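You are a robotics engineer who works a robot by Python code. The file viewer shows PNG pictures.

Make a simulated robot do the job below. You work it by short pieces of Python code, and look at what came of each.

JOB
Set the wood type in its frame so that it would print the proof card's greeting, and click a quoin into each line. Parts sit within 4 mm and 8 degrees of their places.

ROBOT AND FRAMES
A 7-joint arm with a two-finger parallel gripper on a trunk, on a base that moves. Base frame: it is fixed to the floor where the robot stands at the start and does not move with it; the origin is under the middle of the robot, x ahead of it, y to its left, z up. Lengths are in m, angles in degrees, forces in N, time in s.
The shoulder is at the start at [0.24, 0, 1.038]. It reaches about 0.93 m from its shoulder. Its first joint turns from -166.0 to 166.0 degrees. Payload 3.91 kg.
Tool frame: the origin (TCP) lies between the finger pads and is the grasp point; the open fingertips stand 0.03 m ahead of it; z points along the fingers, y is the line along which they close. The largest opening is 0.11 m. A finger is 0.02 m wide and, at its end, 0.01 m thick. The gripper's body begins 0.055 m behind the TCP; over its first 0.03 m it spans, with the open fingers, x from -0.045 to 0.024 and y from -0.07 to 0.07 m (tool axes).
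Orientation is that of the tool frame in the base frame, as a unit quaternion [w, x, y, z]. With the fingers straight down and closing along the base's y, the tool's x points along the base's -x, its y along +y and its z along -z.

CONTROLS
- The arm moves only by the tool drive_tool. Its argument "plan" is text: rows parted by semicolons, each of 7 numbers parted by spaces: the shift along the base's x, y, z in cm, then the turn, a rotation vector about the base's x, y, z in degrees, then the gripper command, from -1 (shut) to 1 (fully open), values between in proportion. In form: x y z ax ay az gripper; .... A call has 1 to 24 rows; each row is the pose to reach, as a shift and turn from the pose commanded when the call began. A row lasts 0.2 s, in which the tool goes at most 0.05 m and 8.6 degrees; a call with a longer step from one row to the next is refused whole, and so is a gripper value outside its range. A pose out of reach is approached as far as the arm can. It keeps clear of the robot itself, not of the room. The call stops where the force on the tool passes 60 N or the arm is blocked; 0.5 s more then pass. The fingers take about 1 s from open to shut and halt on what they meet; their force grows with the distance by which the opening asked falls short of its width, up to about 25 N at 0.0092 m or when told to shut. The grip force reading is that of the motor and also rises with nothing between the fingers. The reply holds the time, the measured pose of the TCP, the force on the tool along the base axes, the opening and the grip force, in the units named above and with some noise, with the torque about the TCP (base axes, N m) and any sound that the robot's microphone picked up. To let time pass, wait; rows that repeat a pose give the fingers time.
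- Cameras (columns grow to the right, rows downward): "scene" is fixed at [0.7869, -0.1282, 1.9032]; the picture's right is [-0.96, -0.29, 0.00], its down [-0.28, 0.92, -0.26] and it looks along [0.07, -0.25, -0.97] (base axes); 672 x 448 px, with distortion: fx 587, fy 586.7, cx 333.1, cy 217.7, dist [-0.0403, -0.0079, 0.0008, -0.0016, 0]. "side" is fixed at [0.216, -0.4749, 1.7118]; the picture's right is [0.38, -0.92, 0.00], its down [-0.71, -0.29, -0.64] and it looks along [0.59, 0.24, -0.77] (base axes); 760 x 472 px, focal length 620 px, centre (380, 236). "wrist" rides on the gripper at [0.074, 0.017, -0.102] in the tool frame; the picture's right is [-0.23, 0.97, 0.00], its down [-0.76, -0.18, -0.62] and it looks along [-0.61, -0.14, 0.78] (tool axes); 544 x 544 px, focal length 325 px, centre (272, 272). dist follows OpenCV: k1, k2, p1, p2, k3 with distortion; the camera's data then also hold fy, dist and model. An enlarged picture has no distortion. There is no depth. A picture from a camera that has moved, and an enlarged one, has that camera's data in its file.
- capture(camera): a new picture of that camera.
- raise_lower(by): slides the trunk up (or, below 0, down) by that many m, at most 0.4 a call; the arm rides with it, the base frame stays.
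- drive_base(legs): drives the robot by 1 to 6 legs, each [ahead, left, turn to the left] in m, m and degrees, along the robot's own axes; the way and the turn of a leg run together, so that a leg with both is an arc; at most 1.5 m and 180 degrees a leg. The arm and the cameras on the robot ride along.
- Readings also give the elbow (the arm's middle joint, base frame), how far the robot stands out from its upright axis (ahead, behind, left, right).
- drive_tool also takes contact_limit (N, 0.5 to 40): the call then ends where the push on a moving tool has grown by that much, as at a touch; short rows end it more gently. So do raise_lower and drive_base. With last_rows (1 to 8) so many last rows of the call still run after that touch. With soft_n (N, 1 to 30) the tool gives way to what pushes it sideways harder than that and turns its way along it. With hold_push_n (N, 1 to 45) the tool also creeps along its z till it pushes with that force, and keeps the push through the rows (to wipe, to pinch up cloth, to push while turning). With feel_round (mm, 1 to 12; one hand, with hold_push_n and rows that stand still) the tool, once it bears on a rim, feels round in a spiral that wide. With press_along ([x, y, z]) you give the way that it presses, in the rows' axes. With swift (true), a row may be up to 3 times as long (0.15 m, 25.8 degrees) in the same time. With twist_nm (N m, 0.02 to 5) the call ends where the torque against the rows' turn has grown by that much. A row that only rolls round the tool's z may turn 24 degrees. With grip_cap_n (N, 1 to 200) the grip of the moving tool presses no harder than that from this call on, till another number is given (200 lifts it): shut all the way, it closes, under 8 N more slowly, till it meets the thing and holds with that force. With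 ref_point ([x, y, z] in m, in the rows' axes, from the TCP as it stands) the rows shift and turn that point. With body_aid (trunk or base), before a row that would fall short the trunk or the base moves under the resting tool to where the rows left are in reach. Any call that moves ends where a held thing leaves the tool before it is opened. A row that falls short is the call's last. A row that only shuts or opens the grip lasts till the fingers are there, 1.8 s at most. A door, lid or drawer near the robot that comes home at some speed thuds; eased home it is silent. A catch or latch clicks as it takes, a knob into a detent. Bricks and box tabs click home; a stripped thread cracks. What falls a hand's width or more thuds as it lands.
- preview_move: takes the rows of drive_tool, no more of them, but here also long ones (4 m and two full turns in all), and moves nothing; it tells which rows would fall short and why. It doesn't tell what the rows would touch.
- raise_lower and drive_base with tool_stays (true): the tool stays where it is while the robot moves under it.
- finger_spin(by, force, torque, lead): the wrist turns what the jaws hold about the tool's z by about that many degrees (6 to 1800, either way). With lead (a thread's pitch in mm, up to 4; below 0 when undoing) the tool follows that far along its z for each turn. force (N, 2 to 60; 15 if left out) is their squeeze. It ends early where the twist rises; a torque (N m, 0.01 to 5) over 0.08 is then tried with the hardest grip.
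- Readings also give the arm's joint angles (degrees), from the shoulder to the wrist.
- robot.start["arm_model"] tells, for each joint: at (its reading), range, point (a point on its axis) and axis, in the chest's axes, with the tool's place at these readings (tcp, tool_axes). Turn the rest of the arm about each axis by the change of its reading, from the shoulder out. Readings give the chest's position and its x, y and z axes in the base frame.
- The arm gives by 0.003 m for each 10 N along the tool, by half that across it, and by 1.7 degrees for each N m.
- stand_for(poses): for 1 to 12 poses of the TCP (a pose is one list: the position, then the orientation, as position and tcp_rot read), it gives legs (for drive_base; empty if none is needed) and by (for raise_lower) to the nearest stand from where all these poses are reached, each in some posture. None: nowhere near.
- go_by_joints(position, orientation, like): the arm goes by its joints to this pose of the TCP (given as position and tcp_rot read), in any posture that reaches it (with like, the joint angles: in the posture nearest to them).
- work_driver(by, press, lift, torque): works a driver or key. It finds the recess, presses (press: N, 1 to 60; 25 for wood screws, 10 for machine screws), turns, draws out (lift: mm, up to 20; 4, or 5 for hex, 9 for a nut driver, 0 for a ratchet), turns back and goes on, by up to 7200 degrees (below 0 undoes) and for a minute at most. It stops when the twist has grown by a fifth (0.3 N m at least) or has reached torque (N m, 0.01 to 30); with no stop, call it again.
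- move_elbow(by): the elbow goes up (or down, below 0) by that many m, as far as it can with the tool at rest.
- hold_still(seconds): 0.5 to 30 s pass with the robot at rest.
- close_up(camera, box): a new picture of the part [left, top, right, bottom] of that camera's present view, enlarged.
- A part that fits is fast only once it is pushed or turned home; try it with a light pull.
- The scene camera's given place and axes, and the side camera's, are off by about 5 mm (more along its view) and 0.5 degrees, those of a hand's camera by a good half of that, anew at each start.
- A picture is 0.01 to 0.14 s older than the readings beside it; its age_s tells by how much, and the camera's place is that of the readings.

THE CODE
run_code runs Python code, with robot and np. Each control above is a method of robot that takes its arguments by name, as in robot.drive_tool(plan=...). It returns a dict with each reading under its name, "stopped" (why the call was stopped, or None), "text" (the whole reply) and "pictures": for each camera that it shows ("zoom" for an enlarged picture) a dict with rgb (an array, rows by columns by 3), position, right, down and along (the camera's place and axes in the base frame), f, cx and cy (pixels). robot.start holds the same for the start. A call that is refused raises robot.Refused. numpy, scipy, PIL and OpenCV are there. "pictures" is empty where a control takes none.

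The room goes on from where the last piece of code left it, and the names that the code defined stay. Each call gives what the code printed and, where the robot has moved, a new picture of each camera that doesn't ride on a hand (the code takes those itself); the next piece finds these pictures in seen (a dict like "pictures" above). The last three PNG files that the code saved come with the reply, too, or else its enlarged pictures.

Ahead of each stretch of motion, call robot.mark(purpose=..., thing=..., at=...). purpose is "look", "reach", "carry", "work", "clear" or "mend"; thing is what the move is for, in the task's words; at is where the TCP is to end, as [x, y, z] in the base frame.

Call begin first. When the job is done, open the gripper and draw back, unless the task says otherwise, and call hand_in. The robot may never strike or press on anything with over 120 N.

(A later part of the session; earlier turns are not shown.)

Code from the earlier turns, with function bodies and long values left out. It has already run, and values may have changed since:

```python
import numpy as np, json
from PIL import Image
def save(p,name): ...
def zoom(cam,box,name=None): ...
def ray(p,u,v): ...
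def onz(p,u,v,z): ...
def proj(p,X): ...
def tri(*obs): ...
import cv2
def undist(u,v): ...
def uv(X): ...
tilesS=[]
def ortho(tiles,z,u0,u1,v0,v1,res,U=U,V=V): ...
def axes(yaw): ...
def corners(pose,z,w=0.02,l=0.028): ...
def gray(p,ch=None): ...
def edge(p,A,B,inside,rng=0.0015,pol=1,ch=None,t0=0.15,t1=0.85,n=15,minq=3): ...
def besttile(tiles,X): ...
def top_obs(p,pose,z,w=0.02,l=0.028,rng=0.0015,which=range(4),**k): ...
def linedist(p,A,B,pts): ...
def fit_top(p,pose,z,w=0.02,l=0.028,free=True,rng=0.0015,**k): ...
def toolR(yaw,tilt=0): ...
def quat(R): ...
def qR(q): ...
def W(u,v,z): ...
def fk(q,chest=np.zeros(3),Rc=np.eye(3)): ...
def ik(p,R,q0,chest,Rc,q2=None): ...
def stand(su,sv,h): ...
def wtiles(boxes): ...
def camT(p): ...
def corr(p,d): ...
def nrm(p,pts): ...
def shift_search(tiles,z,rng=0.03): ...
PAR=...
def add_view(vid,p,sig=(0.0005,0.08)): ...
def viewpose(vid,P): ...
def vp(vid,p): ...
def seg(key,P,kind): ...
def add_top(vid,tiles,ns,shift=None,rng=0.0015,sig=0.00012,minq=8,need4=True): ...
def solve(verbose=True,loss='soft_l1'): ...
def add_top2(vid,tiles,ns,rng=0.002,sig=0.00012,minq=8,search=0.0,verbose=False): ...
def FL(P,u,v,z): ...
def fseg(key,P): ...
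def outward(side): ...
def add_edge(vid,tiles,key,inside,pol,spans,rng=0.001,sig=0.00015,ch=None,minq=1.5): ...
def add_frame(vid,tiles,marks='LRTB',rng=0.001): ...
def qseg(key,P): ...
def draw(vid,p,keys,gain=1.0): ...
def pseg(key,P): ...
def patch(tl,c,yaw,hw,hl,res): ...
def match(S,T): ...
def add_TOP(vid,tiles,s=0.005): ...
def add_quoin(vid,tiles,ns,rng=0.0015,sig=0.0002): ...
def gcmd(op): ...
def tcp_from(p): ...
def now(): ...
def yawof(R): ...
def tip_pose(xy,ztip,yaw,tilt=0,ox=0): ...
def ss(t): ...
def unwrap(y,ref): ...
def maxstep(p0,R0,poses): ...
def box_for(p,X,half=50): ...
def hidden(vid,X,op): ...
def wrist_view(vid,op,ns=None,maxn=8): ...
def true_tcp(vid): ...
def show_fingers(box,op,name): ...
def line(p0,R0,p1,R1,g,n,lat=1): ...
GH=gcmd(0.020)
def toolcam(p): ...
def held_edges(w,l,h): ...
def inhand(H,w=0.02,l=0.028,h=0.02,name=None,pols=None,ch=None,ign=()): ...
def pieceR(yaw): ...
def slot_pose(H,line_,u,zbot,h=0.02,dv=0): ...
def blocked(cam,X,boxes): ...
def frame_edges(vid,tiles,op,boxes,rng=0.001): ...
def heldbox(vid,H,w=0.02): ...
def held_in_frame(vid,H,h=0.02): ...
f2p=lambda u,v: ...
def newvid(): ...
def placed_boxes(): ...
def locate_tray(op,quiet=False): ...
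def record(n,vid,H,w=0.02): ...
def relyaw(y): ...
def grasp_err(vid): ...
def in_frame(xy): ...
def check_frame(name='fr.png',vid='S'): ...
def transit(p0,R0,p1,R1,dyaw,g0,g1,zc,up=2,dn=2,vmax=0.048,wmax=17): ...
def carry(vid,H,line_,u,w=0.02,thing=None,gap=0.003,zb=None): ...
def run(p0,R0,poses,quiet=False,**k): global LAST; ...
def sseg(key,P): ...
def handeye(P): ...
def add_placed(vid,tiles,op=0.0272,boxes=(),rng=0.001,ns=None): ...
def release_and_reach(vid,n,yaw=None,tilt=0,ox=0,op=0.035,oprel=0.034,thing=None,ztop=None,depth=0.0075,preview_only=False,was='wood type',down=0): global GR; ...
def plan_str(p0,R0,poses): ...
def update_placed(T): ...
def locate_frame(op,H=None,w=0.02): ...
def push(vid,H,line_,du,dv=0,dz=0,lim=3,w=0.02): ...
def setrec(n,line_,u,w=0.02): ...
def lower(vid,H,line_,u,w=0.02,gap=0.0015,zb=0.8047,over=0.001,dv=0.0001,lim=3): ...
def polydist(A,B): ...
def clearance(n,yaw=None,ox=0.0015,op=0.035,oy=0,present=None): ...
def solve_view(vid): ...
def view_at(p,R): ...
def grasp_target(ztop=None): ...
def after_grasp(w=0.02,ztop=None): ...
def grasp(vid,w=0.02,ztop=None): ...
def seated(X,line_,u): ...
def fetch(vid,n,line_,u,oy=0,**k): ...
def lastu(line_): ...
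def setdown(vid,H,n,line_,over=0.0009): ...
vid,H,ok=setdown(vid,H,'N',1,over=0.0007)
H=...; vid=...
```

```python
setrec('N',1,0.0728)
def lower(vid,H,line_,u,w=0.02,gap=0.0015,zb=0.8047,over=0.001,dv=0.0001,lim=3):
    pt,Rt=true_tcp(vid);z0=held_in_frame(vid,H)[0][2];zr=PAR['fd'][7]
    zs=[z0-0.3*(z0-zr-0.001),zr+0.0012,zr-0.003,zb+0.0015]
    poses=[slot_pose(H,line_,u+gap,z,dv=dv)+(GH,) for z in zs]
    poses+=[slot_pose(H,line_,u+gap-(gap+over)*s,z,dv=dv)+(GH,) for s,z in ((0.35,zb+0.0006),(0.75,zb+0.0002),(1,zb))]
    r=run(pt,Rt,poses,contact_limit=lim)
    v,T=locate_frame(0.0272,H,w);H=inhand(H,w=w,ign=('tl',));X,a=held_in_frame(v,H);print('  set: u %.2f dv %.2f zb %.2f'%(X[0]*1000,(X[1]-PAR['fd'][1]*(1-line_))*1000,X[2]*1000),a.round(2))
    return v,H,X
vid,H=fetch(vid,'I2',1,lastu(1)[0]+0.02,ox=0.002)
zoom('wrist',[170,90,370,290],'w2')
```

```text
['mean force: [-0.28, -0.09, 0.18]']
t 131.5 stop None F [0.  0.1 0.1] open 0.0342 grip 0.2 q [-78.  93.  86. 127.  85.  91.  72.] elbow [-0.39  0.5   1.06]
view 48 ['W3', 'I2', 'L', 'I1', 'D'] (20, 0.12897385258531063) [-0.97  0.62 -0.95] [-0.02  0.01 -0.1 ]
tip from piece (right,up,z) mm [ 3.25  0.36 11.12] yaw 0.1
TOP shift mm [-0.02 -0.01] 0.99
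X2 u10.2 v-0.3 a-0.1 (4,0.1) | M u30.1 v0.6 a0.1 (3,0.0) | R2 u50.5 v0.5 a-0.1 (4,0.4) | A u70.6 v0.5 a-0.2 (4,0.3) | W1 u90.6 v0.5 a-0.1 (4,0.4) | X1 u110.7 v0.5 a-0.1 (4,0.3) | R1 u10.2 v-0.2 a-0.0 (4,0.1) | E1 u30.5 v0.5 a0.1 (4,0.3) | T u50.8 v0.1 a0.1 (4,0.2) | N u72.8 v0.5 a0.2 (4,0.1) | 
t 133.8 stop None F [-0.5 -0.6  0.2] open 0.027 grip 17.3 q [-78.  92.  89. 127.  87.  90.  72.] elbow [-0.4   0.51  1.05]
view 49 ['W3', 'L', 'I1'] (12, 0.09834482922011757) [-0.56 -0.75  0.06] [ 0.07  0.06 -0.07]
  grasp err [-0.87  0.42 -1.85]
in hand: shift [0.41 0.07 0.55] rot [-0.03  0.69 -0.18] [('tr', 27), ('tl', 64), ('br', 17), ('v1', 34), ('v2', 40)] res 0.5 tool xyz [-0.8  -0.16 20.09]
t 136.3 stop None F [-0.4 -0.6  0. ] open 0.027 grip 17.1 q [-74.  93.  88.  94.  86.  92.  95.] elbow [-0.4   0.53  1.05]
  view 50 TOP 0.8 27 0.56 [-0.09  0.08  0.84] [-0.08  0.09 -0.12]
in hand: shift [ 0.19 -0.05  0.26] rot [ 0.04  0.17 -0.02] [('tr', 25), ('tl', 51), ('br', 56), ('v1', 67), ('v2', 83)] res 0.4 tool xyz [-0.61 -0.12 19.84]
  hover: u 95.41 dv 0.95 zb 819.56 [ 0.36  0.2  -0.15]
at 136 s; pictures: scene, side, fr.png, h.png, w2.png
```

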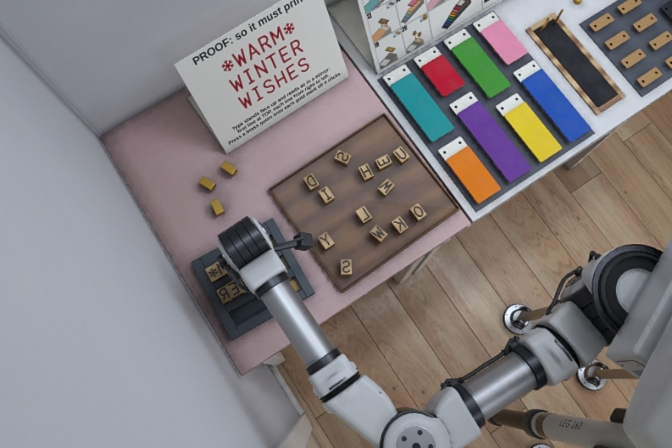

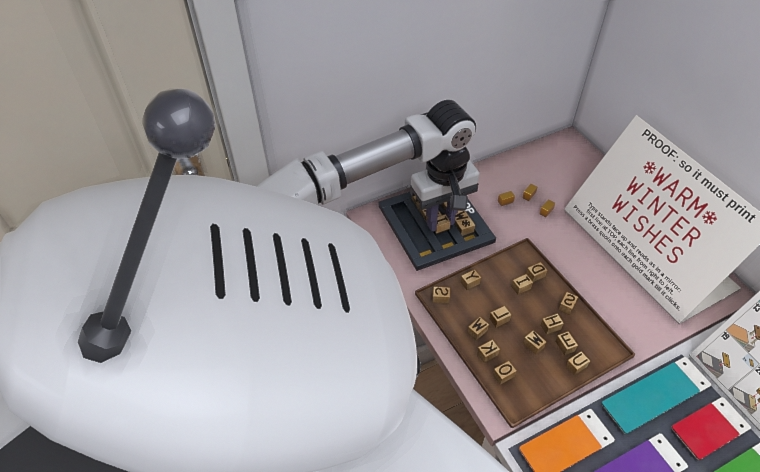

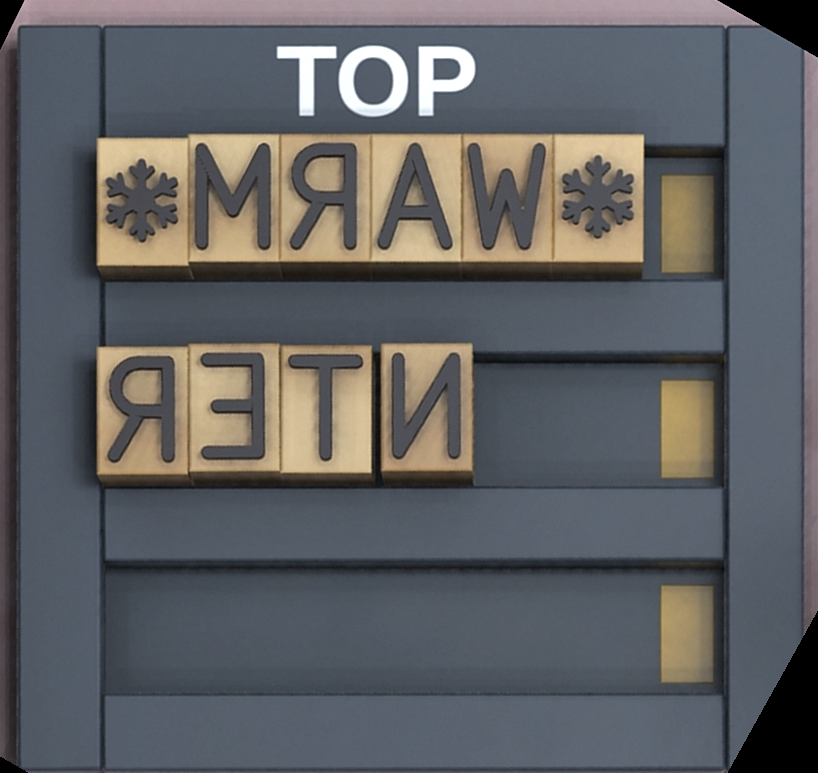

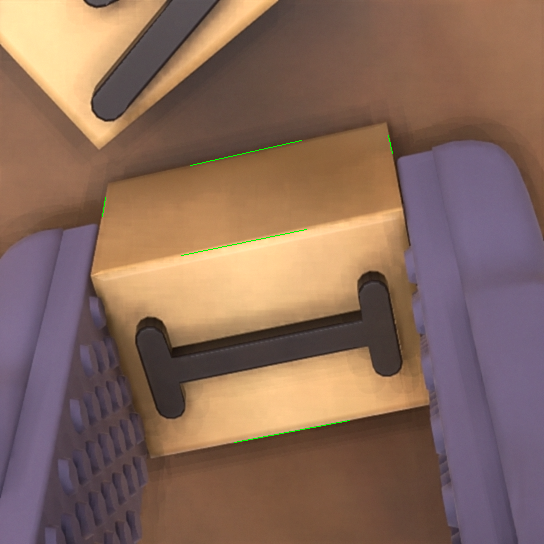

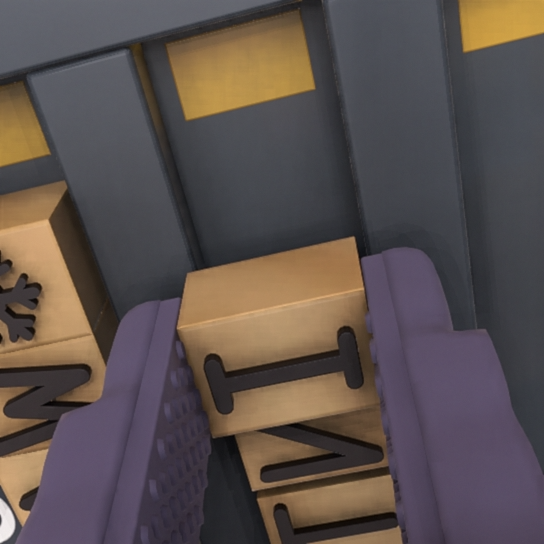

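```python
vid,H,ok=setdown(vid,H,'I2',1,over=0.0007)
zoom('wrist',[170,110,370,310],'w1')
if ok:
    vid,H=fetch(vid,'W3',1,lastu(1)[0]+0.02,ox=0.002,op=0.0325,oprel=0.0325,depth=0.007)
    zoom('wrist',[170,90,370,290],'w2')
```

```text
t 138.0 stop None F [2.1 1.3 1. ] open 0.027 grip 17.5 q [-74.  92.  89.  93.  87.  91.  96.] elbow [-0.4   0.53  1.04]
  view 51 TOP 0.65 34 0.57 [ 0.05 -0.16  0.96] [-0.03  0.03 -0.05]
in hand: shift [0.04 0.   0.04] rot [ 0.02  0.18 -0.03] [('tr', 26), ('br', 33), ('v1', 55), ('v2', 40)] res 0.3 tool xyz [-0.56 -0.12 19.8 ]
  set: u 90.37 dv -0.62 zb 805.66 [-0.01  0.55 -0.2 ]
    ['mean force: [-0.81, -1.07, 0.11]']
t 141.5 stop None F [ 1.  -0.   0.3] open 0.0322 grip 0.1 q [-76.  97.  86. 131.  82.  88.  40.] elbow [-0.4   0.52  1.07]
view 52 ['K', 'W3', 'I1'] (12, 0.1717976267257268) [-0.58  0.3   0.45] [ 0.04  0.07 -0.23]
tip from piece (right,up,z) mm [ 0.51 -0.1  11.89] yaw -0.04
TOP shift mm [-0.03 -0.01] 1.0
X2 u10.2 v-0.3 a-0.1 (4,0.1) | M u30.1 v0.5 a0.1 (3,0.0) | R2 u50.5 v0.5 a-0.1 (4,0.4) | A u70.6 v0.5 a-0.3 (4,0.4) | W1 u90.6 v0.5 a-0.1 (4,0.4) | X1 u110.7 v0.5 a-0.1 (4,0.3) | R1 u10.2 v-0.2 a-0.2 (4,0.1) | E1 u30.5 v0.5 a0.1 (4,0.3) | T u50.6 v0.4 a0.2 (4,0.4) | N u70.8 v-0.2 a0.4 (4,0.2) | I2 u91.2 v-0.3 a0.2 (4,0.2) | 
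t 143.7 stop None F [ 0.5 -0.4  0.4] open 0.027 grip 17.1 q [-75.  95.  89. 131.  85.  88.  39.] elbow [-0.4   0.52  1.06]
view 53 ['K'] (4, 0.0312013714051855) [-0.61 -0.45  0.78] [ 0.01 -0.03 -0.01]
  grasp err [ 0.  0. -0.]
in hand: shift [-0.05  0.1   1.25] rot [0.23 0.89 0.26] [('tr', 37), ('tl', 51), ('br', 34), ('v1', 57), ('v2', 64)] res 0.9 tool xyz [-2.05 -0.2  21.75]
t 146.4 stop None F [ 0.8 -0.7 -0.8] open 0.027 grip 17.0 q [-74.  93.  88.  97.  85.  92.  92.] elbow [-0.4   0.52  1.05]
  view 55 TOP 0.41 21 0.28 [-0.6  -0.51  1.21] [-0.05  0.07 -0.01]
in hand: shift [ 0.33 -0.14 -1.6 ] rot [-0.04 -0.31 -0.09] [('tr', 24), ('tl', 19), ('br', 73), ('v1', 73), ('v2', 92)] res 0.8 tool xyz [-1.74 -0.07 23.36]
  hover: u 113.67 dv -0.49 zb 815.30 [-0.03 -0.53  0.06]
at 146 s; pictures: scene, side, fr.png, h.png, w2.png
```

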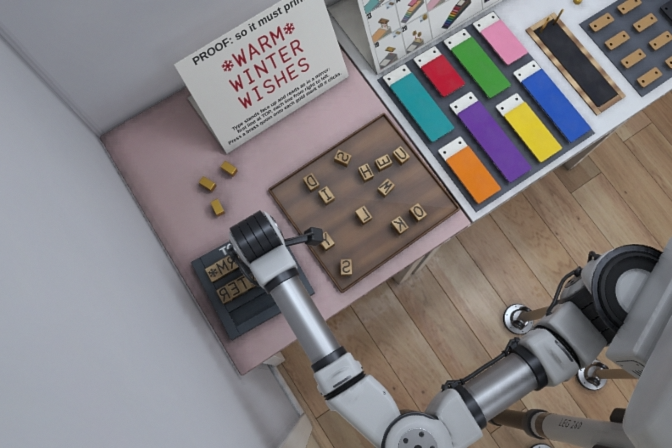

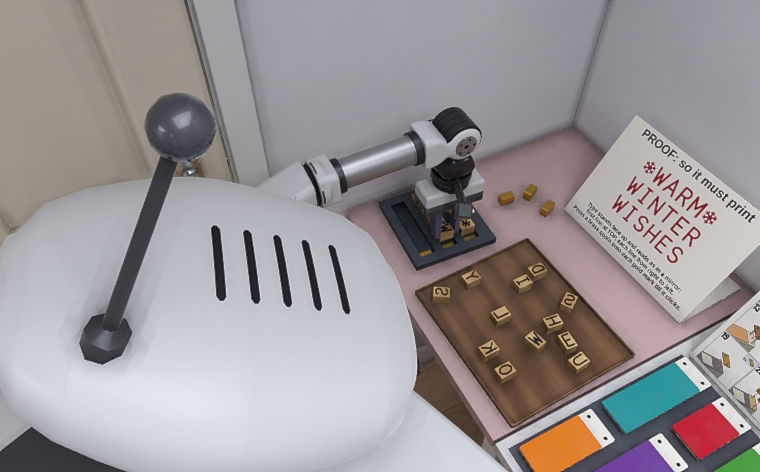

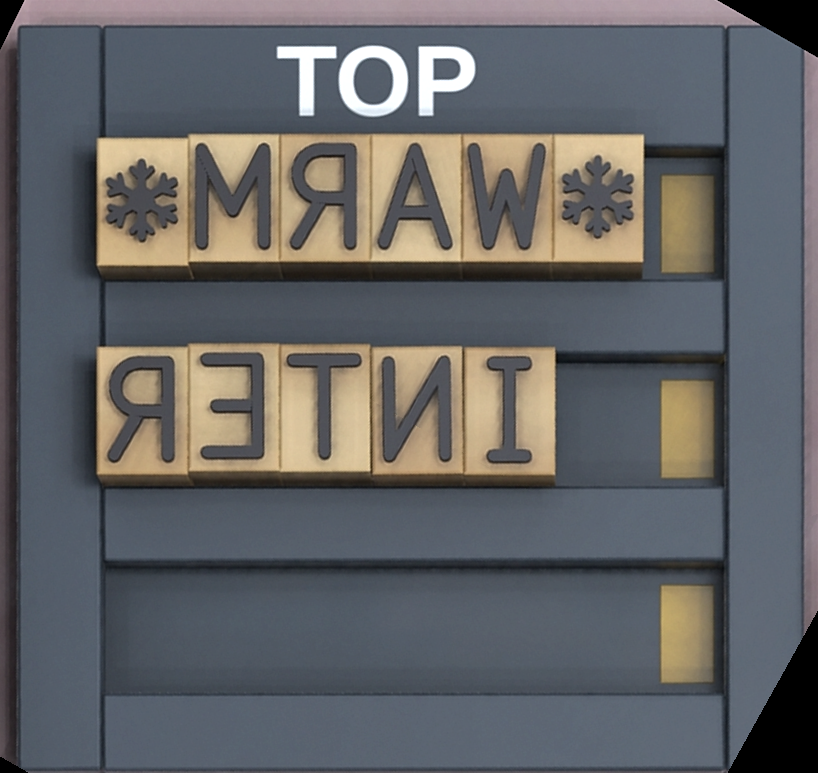

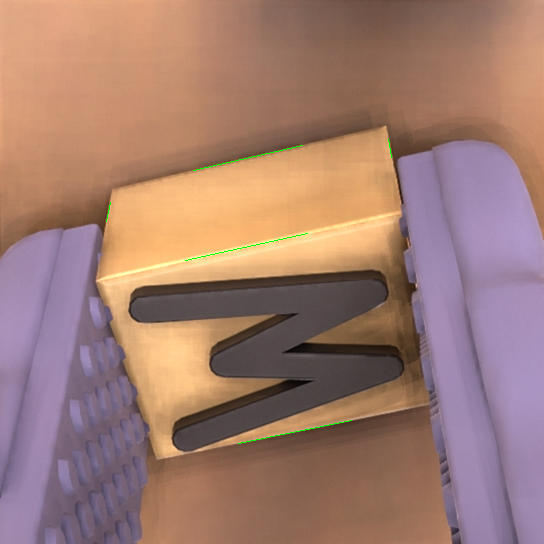

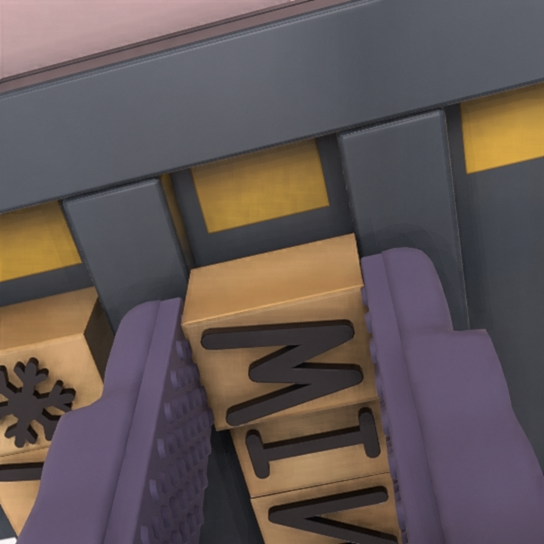

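```python
H2=inhand(H,name='a.png');H2=inhand(H2);print(held_in_frame(vid,H2))
Image.fromarray(np.hstack([np.array(Image.open('h.png')),np.array(Image.open('a.png'))])).save('b.png')
zoom('side',[405,195,485,245],'w2')
```

```text
in hand: shift [-0.15  0.04 -0.23] rot [-0.01 -0.22 -0.11] [('tr', 24), ('tl', 19), ('br', 74), ('v1', 75), ('v2', 93)] res 0.6 tool xyz [-1.89 -0.11 23.58]
in hand: shift [-0.04  0.   -0.04] rot [ 0.02 -0.1  -0.01] [('tr', 24), ('tl', 20), ('br', 74), ('v1', 75), ('v2', 93)] res 0.4 tool xyz [-1.93 -0.11 23.63]
(array([ 0.1136, -0.0005,  0.815 ]), array([-0.0257, -0.8489, -0.0577]))
at 146 s; pictures: a.png, b.png, w2.png
```

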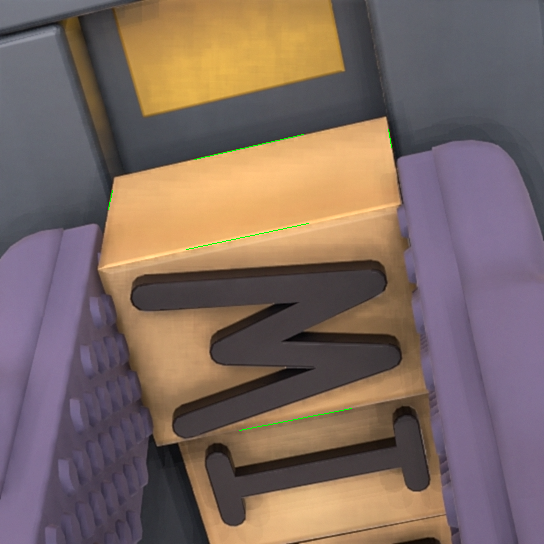

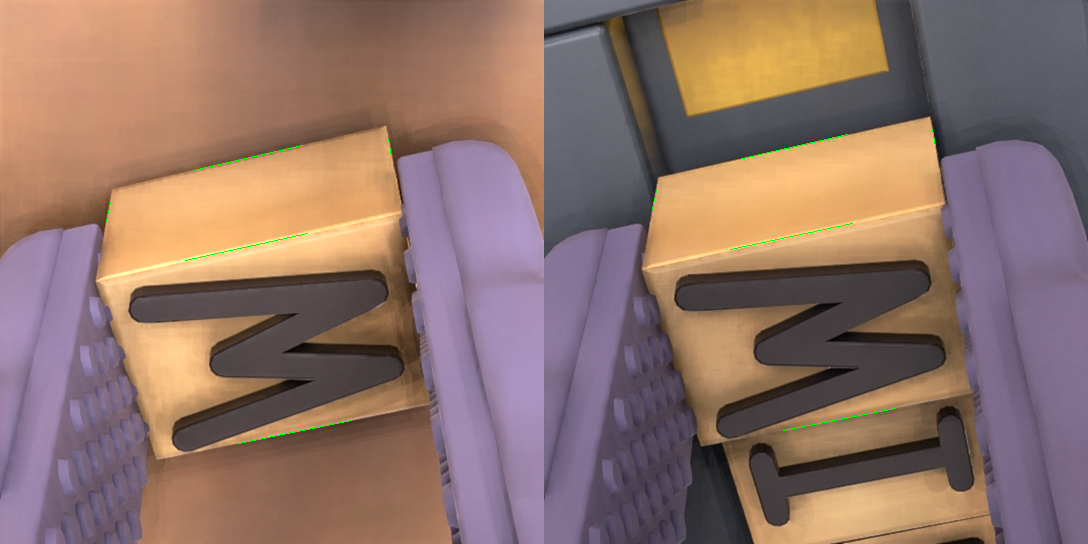

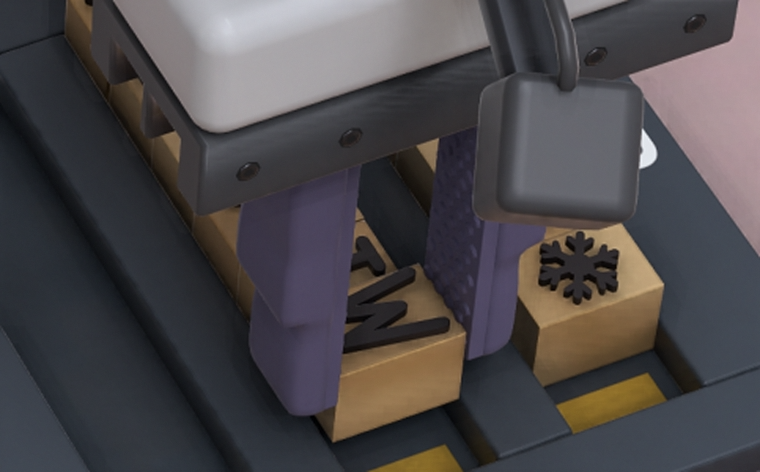

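```python
H=H2
vid,H,ok=setdown(vid,H,'W3',1,over=0.0007)
zoom('wrist',[170,110,370,310],'w1')
```

```text
t 148.2 stop None F [ 1.1 -2.3  0.9] open 0.027 grip 18.0 q [-74.  93.  89.  97.  87.  91.  92.] elbow [-0.4   0.53  1.05]
  view 56 TOP 0.34 20 0.3 [-0.04  0.35 -0.46] [-0.01  0.07 -0.05]
in hand: shift [ 0.1  -0.03  0.03] rot [0.01 0.46 0.01] [('tr', 22), ('br', 33), ('v1', 30), ('v2', 67)] res 0.4 tool xyz [-1.84 -0.08 23.59]
  set: u 110.78 dv 0.39 zb 805.06 [-0.15  0.61 -0.02]
at 148 s; pictures: scene, side, w1.png
```

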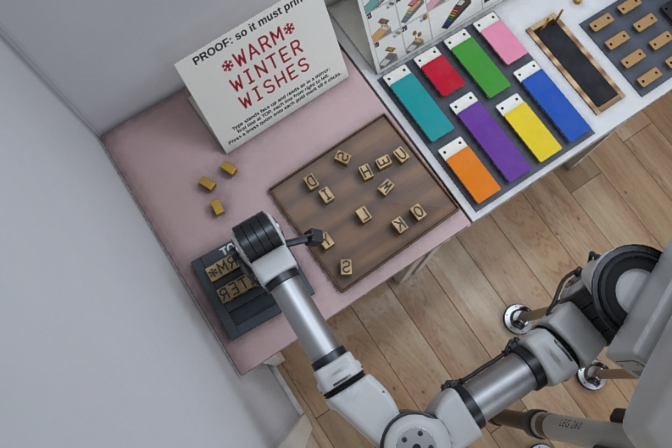

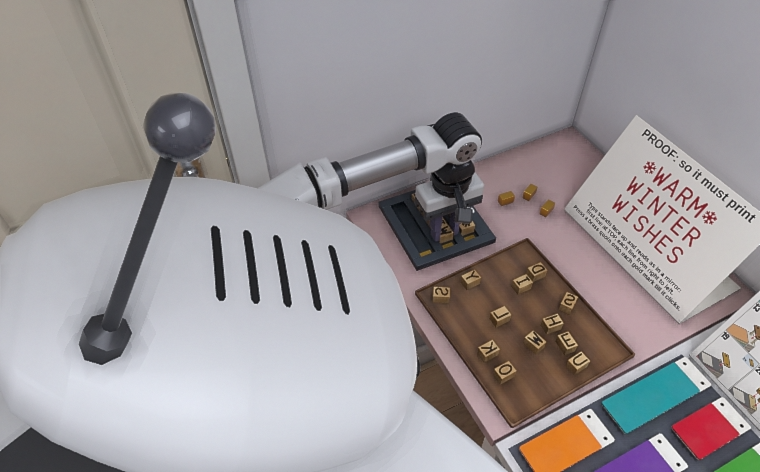

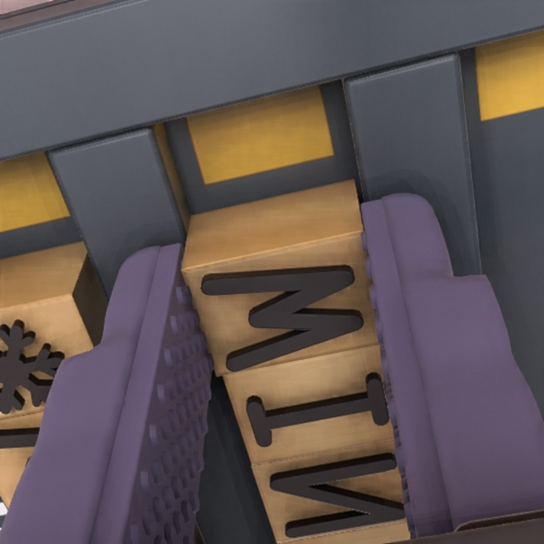

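```python
tS=[vp('S',t) for t in tilesS];rows=[]
for n in ('S1','S2','H','I1','N','X1'):
    P=PAR['p'+n];pa=patch(tS,np.r_[P[:2],PAR['zt'][0]+0.0012],P[2],0.012,0.016,0.0001)
    m=(pa[...,0].astype(float)-pa[...,2]<12)&(pa[...,0]<100);m[:25]=m[-25:]=0;m[:,:25]=m[:,-25:]=0
    ys,xs=np.nonzero(m);cy,cx=(ys.min()+ys.max())/2,(xs.min()+xs.max())/2
    m2=cv2.warpAffine(m.astype(np.uint8),cv2.getRotationMatrix2D((cx,cy),180,1),m.shape[::-1])>0
    print(n,'IoU with half turn',round((m&m2).sum()/(m|m2).sum(),2),'centre off mm',round((cx-120)*0.1,2),round((160-cy)*0.1,2))
    rows.append(np.vstack([pa,np.stack([m*255,m2*255,m2*255],-1).astype(np.uint8)]))
Image.fromarray(np.hstack(rows)).save('a.png')
zoom('side',[600,150,730,280],'w2')
```

```text
S1 IoU with half turn 0.97 centre off mm 0.0 0.1
S2 IoU with half turn 0.97 centre off mm -0.1 0.0
H IoU with half turn 0.96 centre off mm -0.05 0.15
I1 IoU with half turn 0.96 centre off mm -0.05 0.05
N IoU with half turn 0.96 centre off mm -0.1 0.1
X1 IoU with half turn 0.87 centre off mm 0.15 0.0
at 148 s; pictures: a.png, w2.png
```

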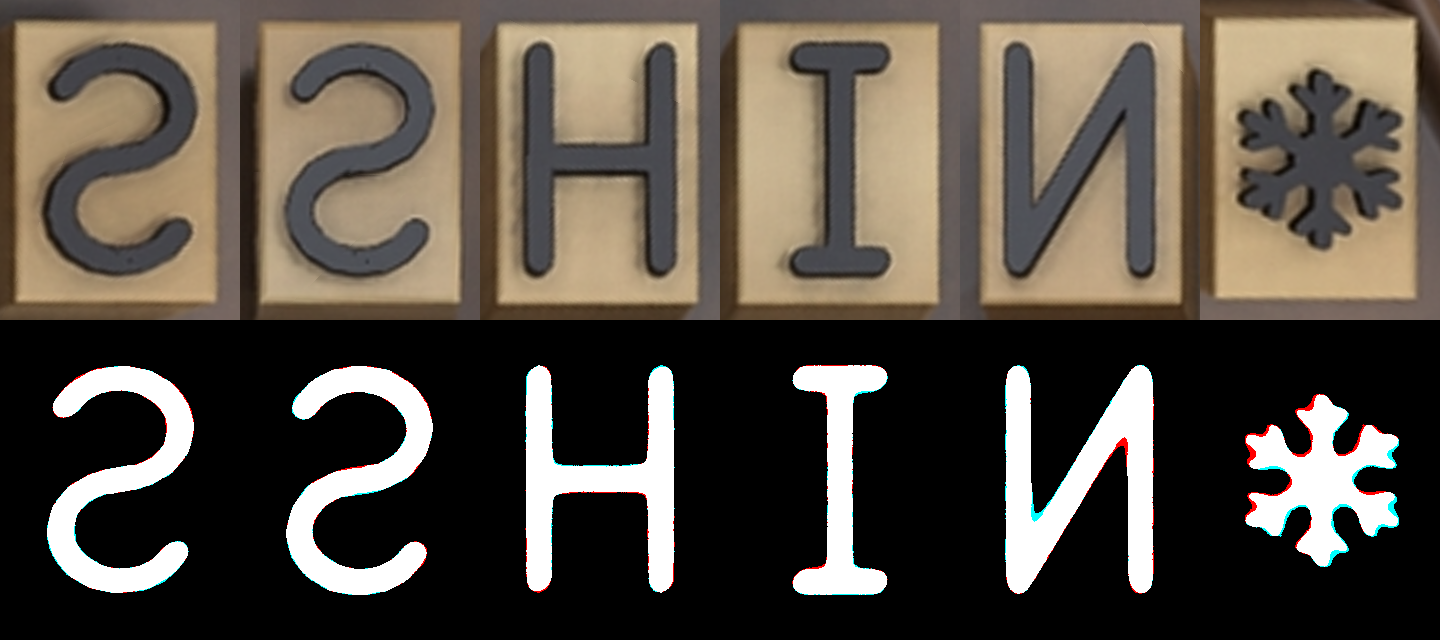

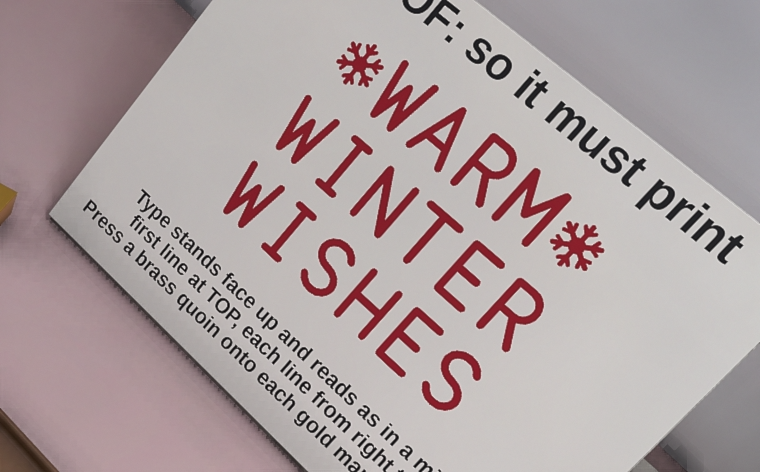

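```python
vid,H=fetch(vid,'S2',2,0.0104,ox=0.0015,tilt=9,op=0.0325,oprel=0.0325,depth=0.007)
zoom('wrist',[170,90,370,290],'w2')
```

```text
['mean force: [-1.81, 0.36, -0.02]']
t 151.0 stop None F [-0.1 -0.1  0.1] open 0.0321 grip 0.1 q [-86.  94.  86. 132.  93.  89.  98.] elbow [-0.39  0.45  1.06]
view 57 ['S2', 'I1'] (8, 0.1301659297182208) [-0.09 -0.16  1.  ] [ 0.02 -0.04 -0.04]
tip from piece (right,up,z) mm [ 1.86  1.08 11.07] yaw -0.01
TOP shift mm [-0.03 -0.01] 1.0
X2 u10.2 v-0.3 a-0.1 (4,0.1) | M u30.1 v0.6 a0.0 (3,0.0) | R2 u50.5 v0.5 a-0.1 (4,0.4) | A u70.6 v0.6 a-0.3 (4,0.4) | W1 u90.6 v0.5 a-0.1 (4,0.4) | X1 u110.7 v0.5 a-0.1 (4,0.3) | R1 u10.1 v-0.2 a-0.1 (4,0.1) | E1 u30.4 v0.5 a-0.1 (4,0.4) | T u50.4 v0.4 a0.0 (4,0.3) | N u70.5 v-0.2 a0.1 (4,0.4) | I2 u90.5 v-0.4 a-0.0 (4,0.3) | W3 u110.6 v0.5 a0.0 (4,0.3) | 
t 153.2 stop None F [-0.4 -0.5  0.1] open 0.0271 grip 17.7 q [-86.  93.  88. 132.  95.  88.  98.] elbow [-0.38  0.45  1.05]
view 58 ['I1'] (4, 0.030065216699403163) [ 0.3  -0.87  0.42] [0.07 0.05 0.03]
  grasp err [-0.  0.  0.]
in hand: shift [0.93 0.07 0.53] rot [ 0.1   0.84 -0.  ] [('tr', 24), ('tl', 59), ('br', 26), ('v1', 51), ('v2', 65)] res 0.8 tool xyz [-1.74 -0.17 22.65]
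t 155.8 stop None F [ 0.6 -0.2  0.1] open 0.0271 grip 17.5 q [-79.  94.  89.  91.  94.  89. 103.] elbow [-0.39  0.5   1.06]
  view 60 TOP -0.09 23 0.32 [ 0.23 -0.39  1.16] [-0.15 -0.05  0.06]
in hand: shift [ 0.01 -0.03  0.1 ] rot [ 0.07 -0.3  -0.03] [('tr', 22), ('tl', 29), ('br', 54), ('v1', 59), ('v2', 85)] res 0.6 tool xyz [-1.74 -0.15 22.56]
  hover: u 12.33 dv 1.54 zb 817.68 [-0.02 -0.2   0.02]
at 156 s; pictures: scene, side, fr.png, h.png, w2.png
```

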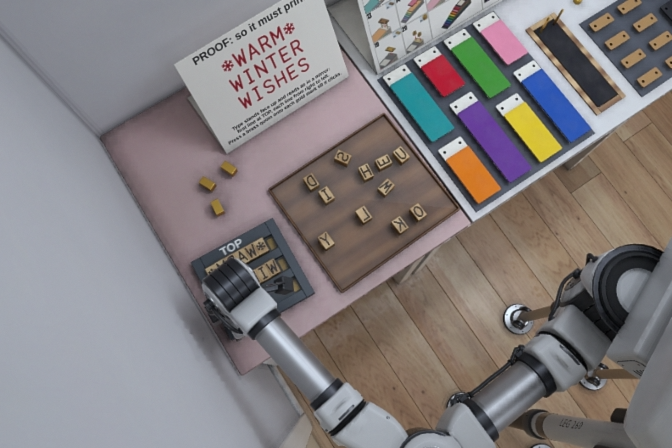

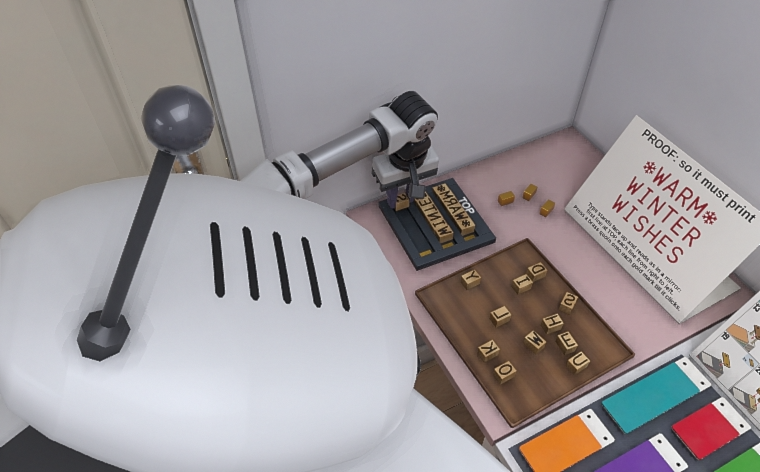

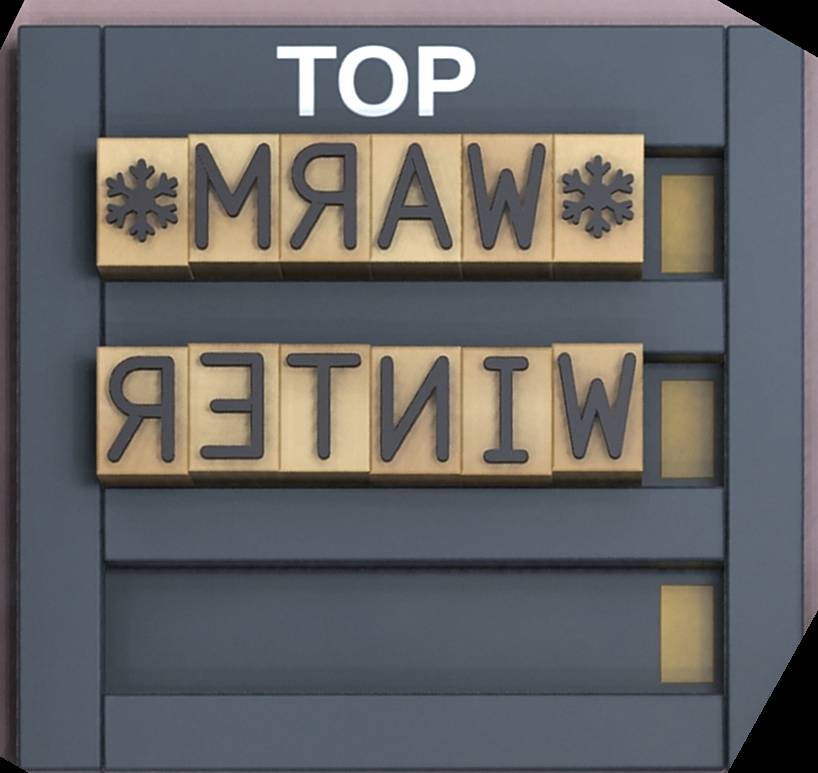

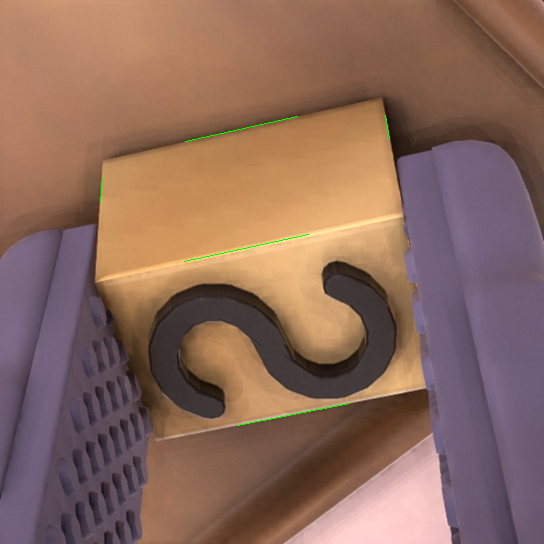

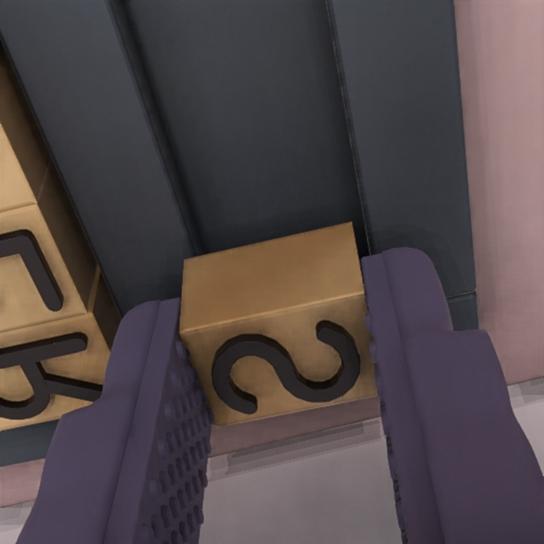

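```python
vid,H,ok=setdown(vid,H,'S2',2,over=0.0006)
if ok:
    r=release_and_reach(vid,'E2',ox=0.0075,op=0.0312,oprel=0.0312,depth=0.0075)
    GR['oy']=-0.0004
    vid=locate_tray(0.0312);grasp_err(vid);T=check_frame();update_placed(T);zoom('wrist',[150,90,390,330],'w1')
    print(clearance('E2',ox=0.0075,op=0.0312,oy=-0.0004))
```

```text
t 157.5 stop None F [0.2 1.4 1.2] open 0.0271 grip 17.5 q [-79.  93.  90.  91.  95.  88. 103.] elbow [-0.39  0.49  1.05]
  view 61 TOP 0 20 0.29 [-0.17 -1.67  0.46] [0.02 0.03 0.06]
in hand: shift [ 0.26 -0.03  0.26] rot [0.   0.53 0.02] [('tr', 20), ('br', 36), ('v1', 50), ('v2', 43)] res 0.7 tool xyz [-1.52 -0.12 22.26]
  set: u 10.99 dv -0.48 zb 805.86 [ 0.15  0.14 -0.13]
    ['mean force: [0.87, -0.75, -0.01]']
t 162.0 stop None F [-0.1  0.6  0.1] open 0.031 grip 0.0 q [-52.  94.  86. 119.  85.  92. 138.] elbow [-0.38  0.66  1.05]
view 62 ['W2', 'E2'] (8, 0.18684179444625507) [ 0.52 -0.31  0.59] [ 0.03  0.04 -0.02]
tip from piece (right,up,z) mm [ 8.95 -0.93 11.11] yaw 0.14
TOP shift mm [-0.03 -0.  ] 0.99
X2 u10.2 v-0.3 a-0.1 (4,0.1) | M u30.1 v0.5 a0.0 (3,0.0) | R2 u50.5 v0.5 a-0.1 (4,0.4) | A u70.5 v0.5 a-0.2 (4,0.3) | W1 u90.6 v0.5 a0.0 (4,0.4) | X1 u110.7 v0.5 a-0.2 (4,0.3) | R1 u10.1 v-0.2 a-0.2 (4,0.1) | E1 u30.4 v0.5 a-0.1 (4,0.4) | T u50.5 v0.4 a0.0 (4,0.3) | N u70.5 v-0.2 a0.2 (4,0.4) | I2 u90.5 v-0.4 a-0.0 (4,0.3) | W3 u110.6 v0.5 a0.1 (4,0.3) | S2 u10.3 v-0.4 a-0.0 (4,0.0) | 
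[(np.float64(1.5), 'U'), (np.float64(4.4), 'H')]
at 162 s; pictures: scene, side, fr.png, w1.png
```

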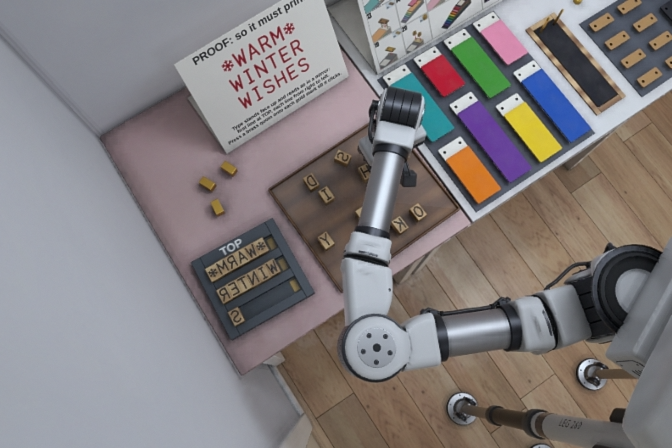

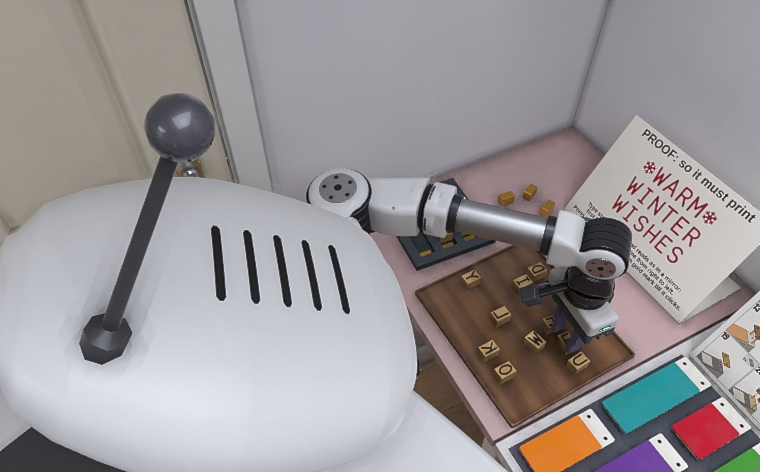

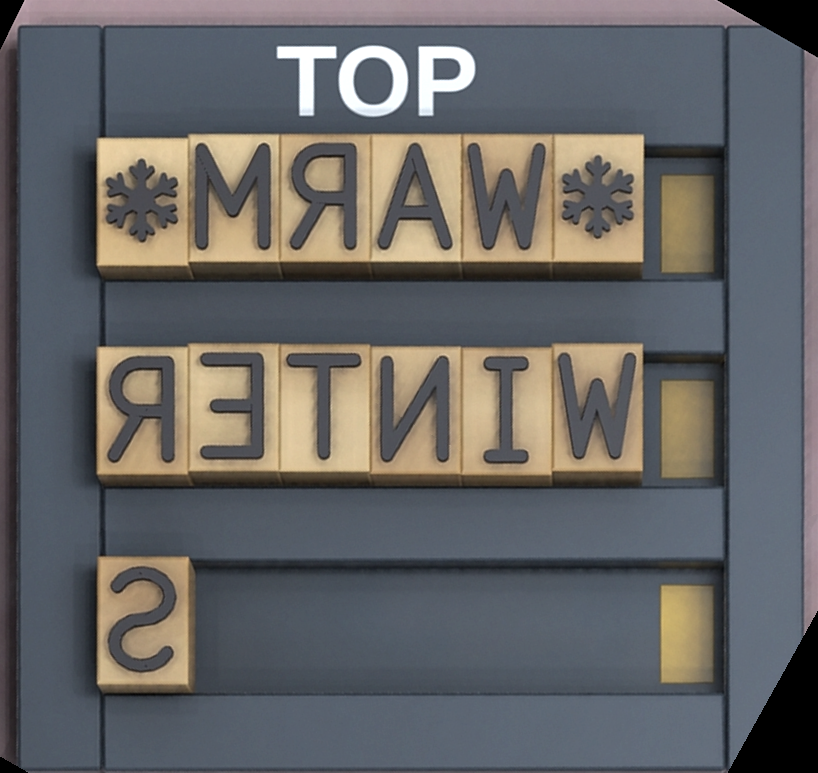

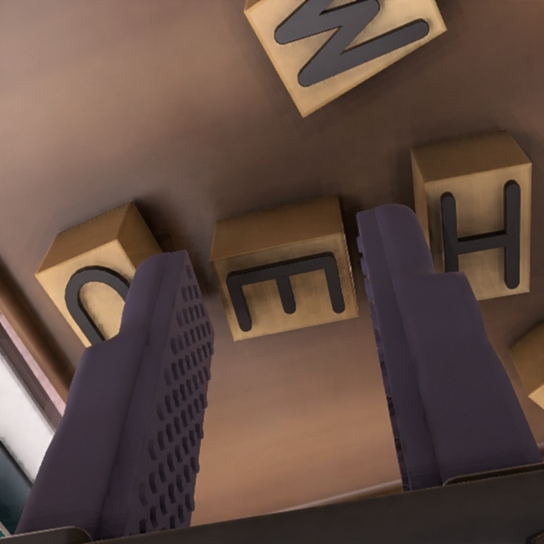

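```python
GR['oy']=-0.0003
vid,H=grasp(vid)
if vid:
    vid,H=carry(vid,H,2,lastu(2)[0]+0.02)
zoom('wrist',[170,90,370,290],'w2')
```

```text
t 164.4 stop None F [ 0.1 -0.8  0.3] open 0.0273 grip 17.5 q [-51.  93.  88. 119.  87.  90. 138.] elbow [-0.38  0.67  1.05]
view 63 ['W2'] (4, 0.024683866672572847) [-0.55  0.37  0.96] [-0.03 -0.02 -0.02]
  grasp err [ 0.  0. -0.]
in hand: shift [ 0.5  -0.22  1.06] rot [ 0.02  1.07 -0.16] [('tr', 14), ('tl', 42), ('br', 18), ('v1', 31), ('v2', 11)] res 1.7 tool xyz [-7.    0.12 21.44]
t 168.0 stop None F [-0.3  0.4 -0.4] open 0.0273 grip 17.4 q [-78.  94.  89.  88.  84.  91. 105.] elbow [-0.39  0.5   1.06]
  view 65 TOP 0.62 27 0.49 [0.27 0.43 0.87] [-0.07  0.15 -0.01]
in hand: shift [-0.38  0.31 -0.67] rot [0.02 0.03 0.12] [('tr', 23), ('tl', 73), ('br', 52), ('v1', 52), ('v2', 24)] res 0.7 tool xyz [-7.38 -0.19 22.1 ]
  hover: u 33.52 dv 0.49 zb 816.64 [-0.28  0.06  0.01]
at 168 s; pictures: scene, side, h.png, w2.png
```

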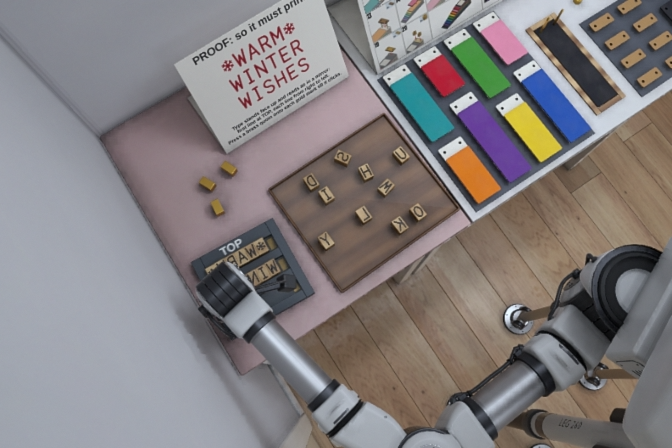

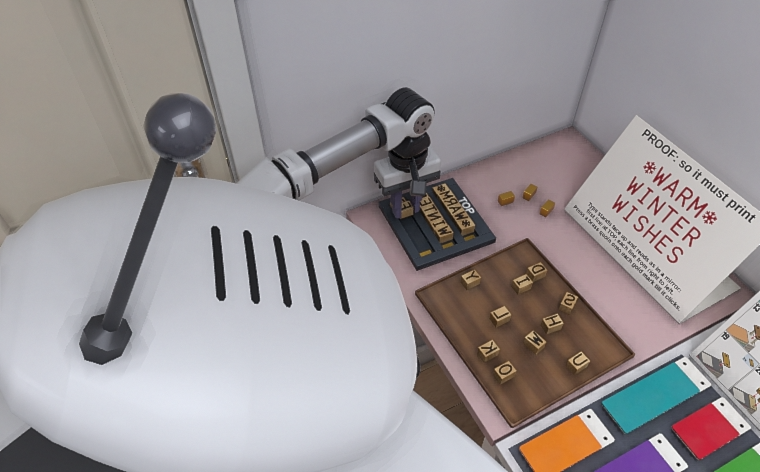

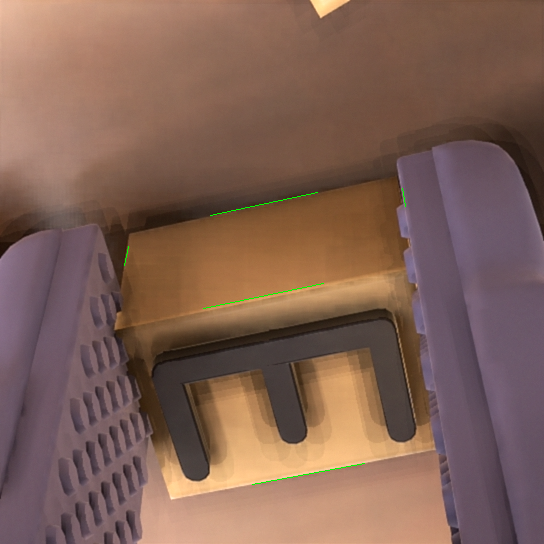

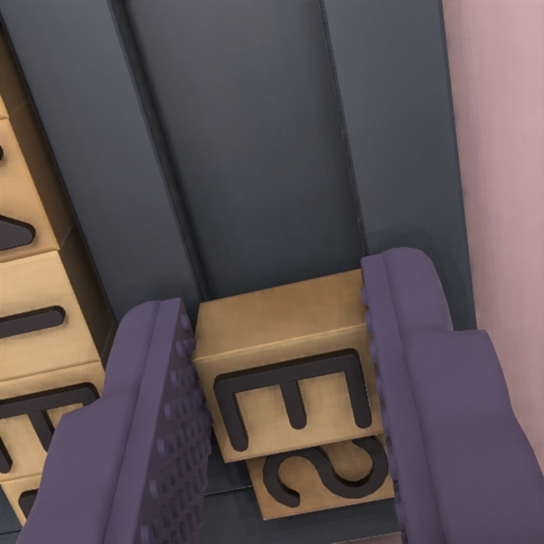

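```python
vid,H,ok=setdown(vid,H,'E2',2,over=0.0006)
if ok:
    vid,H=fetch(vid,'H',2,lastu(2)[0]+0.02,ox=0.002,op=0.0325,oprel=0.0325)
zoom('wrist',[170,90,370,290],'w2')
```

```text
t 169.5 stop None F [3.6 1.2 2.2] open 0.0273 grip 17.5 q [-79.  92.  89.  88.  86.  91. 105.] elbow [-0.39  0.5   1.04]
  view 66 TOP 0.31 21 0.33 [0.13 0.15 1.6 ] [-0.06  0.06 -0.01]
in hand: shift [-0.14  0.05 -0.32] rot [0.   0.06 0.01] [('tr', 24), ('br', 32), ('v1', 38), ('v2', 16)] res 0.2 tool xyz [-7.53 -0.23 22.42]
  set: u 30.55 dv -0.07 zb 804.85 [ 0.32 -0.47 -0.16]
    ['mean force: [-0.49, -0.17, -0.1]']
t 174.1 stop None F [ 0.6  0.1 -0.6] open 0.032 grip 0.1 q [-54.  97.  89. 115.  83.  89.  57.] elbow [-0.38  0.65  1.07]
view 67 ['W2', 'H', 'L'] (12, 0.5177032718947844) [0.45 0.74 0.1 ] [-0.04 -0.07  0.04]
tip from piece (right,up,z) mm [-0.19  1.32 11.72] yaw 0.18
TOP shift mm [-0.03 -0.01] 0.99
X2 u10.2 v-0.3 a-0.1 (4,0.1) | M u30.1 v0.5 a0.0 (3,0.0) | R2 u50.5 v0.5 a-0.1 (4,0.4) | A u70.5 v0.5 a-0.2 (4,0.4) | W1 u90.6 v0.5 a0.0 (4,0.4) | X1 u110.7 v0.5 a-0.2 (4,0.3) | R1 u10.1 v-0.2 a-0.2 (4,0.1) | E1 u30.4 v0.5 a-0.1 (4,0.4) | T u50.4 v0.3 a-0.0 (4,0.3) | N u70.5 v-0.2 a0.2 (4,0.4) | I2 u90.5 v-0.4 a-0.0 (4,0.3) | W3 u110.6 v0.5 a0.1 (4,0.3) | S2 u10.1 v-0.4 a0.0 (4,0.1) | E2 u30.6 v-0.3 a-0.0 (4,0.2) | 
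t 176.3 stop None F [ 0.5  0.3 -0.5] open 0.0271 grip 17.8 q [-54.  96.  90. 116.  85.  87.  57.] elbow [-0.38  0.65  1.07]
view 68 ['W2'] (4, 0.04528889833267732) [0.14 0.11 0.84] [-0.   -0.01 -0.  ]
  grasp err [ 0.  0. -0.]
in hand: shift [-0.56  0.06  0.71] rot [-0.01  0.58 -0.06] [('tr', 35), ('tl', 53), ('br', 36), ('v1', 59), ('v2', 66)] res 0.5 tool xyz [-2.56 -0.16 21.79]
t 179.7 stop None F [ 0.6 -0.1  0.8] open 0.0271 grip 17.6 q [-80.  94.  89.  93.  86.  91. 102.] elbow [-0.39  0.49  1.05]
  view 70 TOP 0.85 32 0.62 [0.48 0.3  1.5 ] [-0.15 -0.11 -0.11]
in hand: shift [-0.03 -0.01  0.07] rot [-0.01 -0.3  -0.06] [('tr', 27), ('tl', 61), ('br', 65), ('v1', 74), ('v2', 85)] res 0.5 tool xyz [-2.58 -0.15 21.72]
  hover: u 53.66 dv -2.56 zb 816.76 [ 0.27 -0.1   0.03]
at 180 s; pictures: scene, side, fr.png, h.png, w2.png
```

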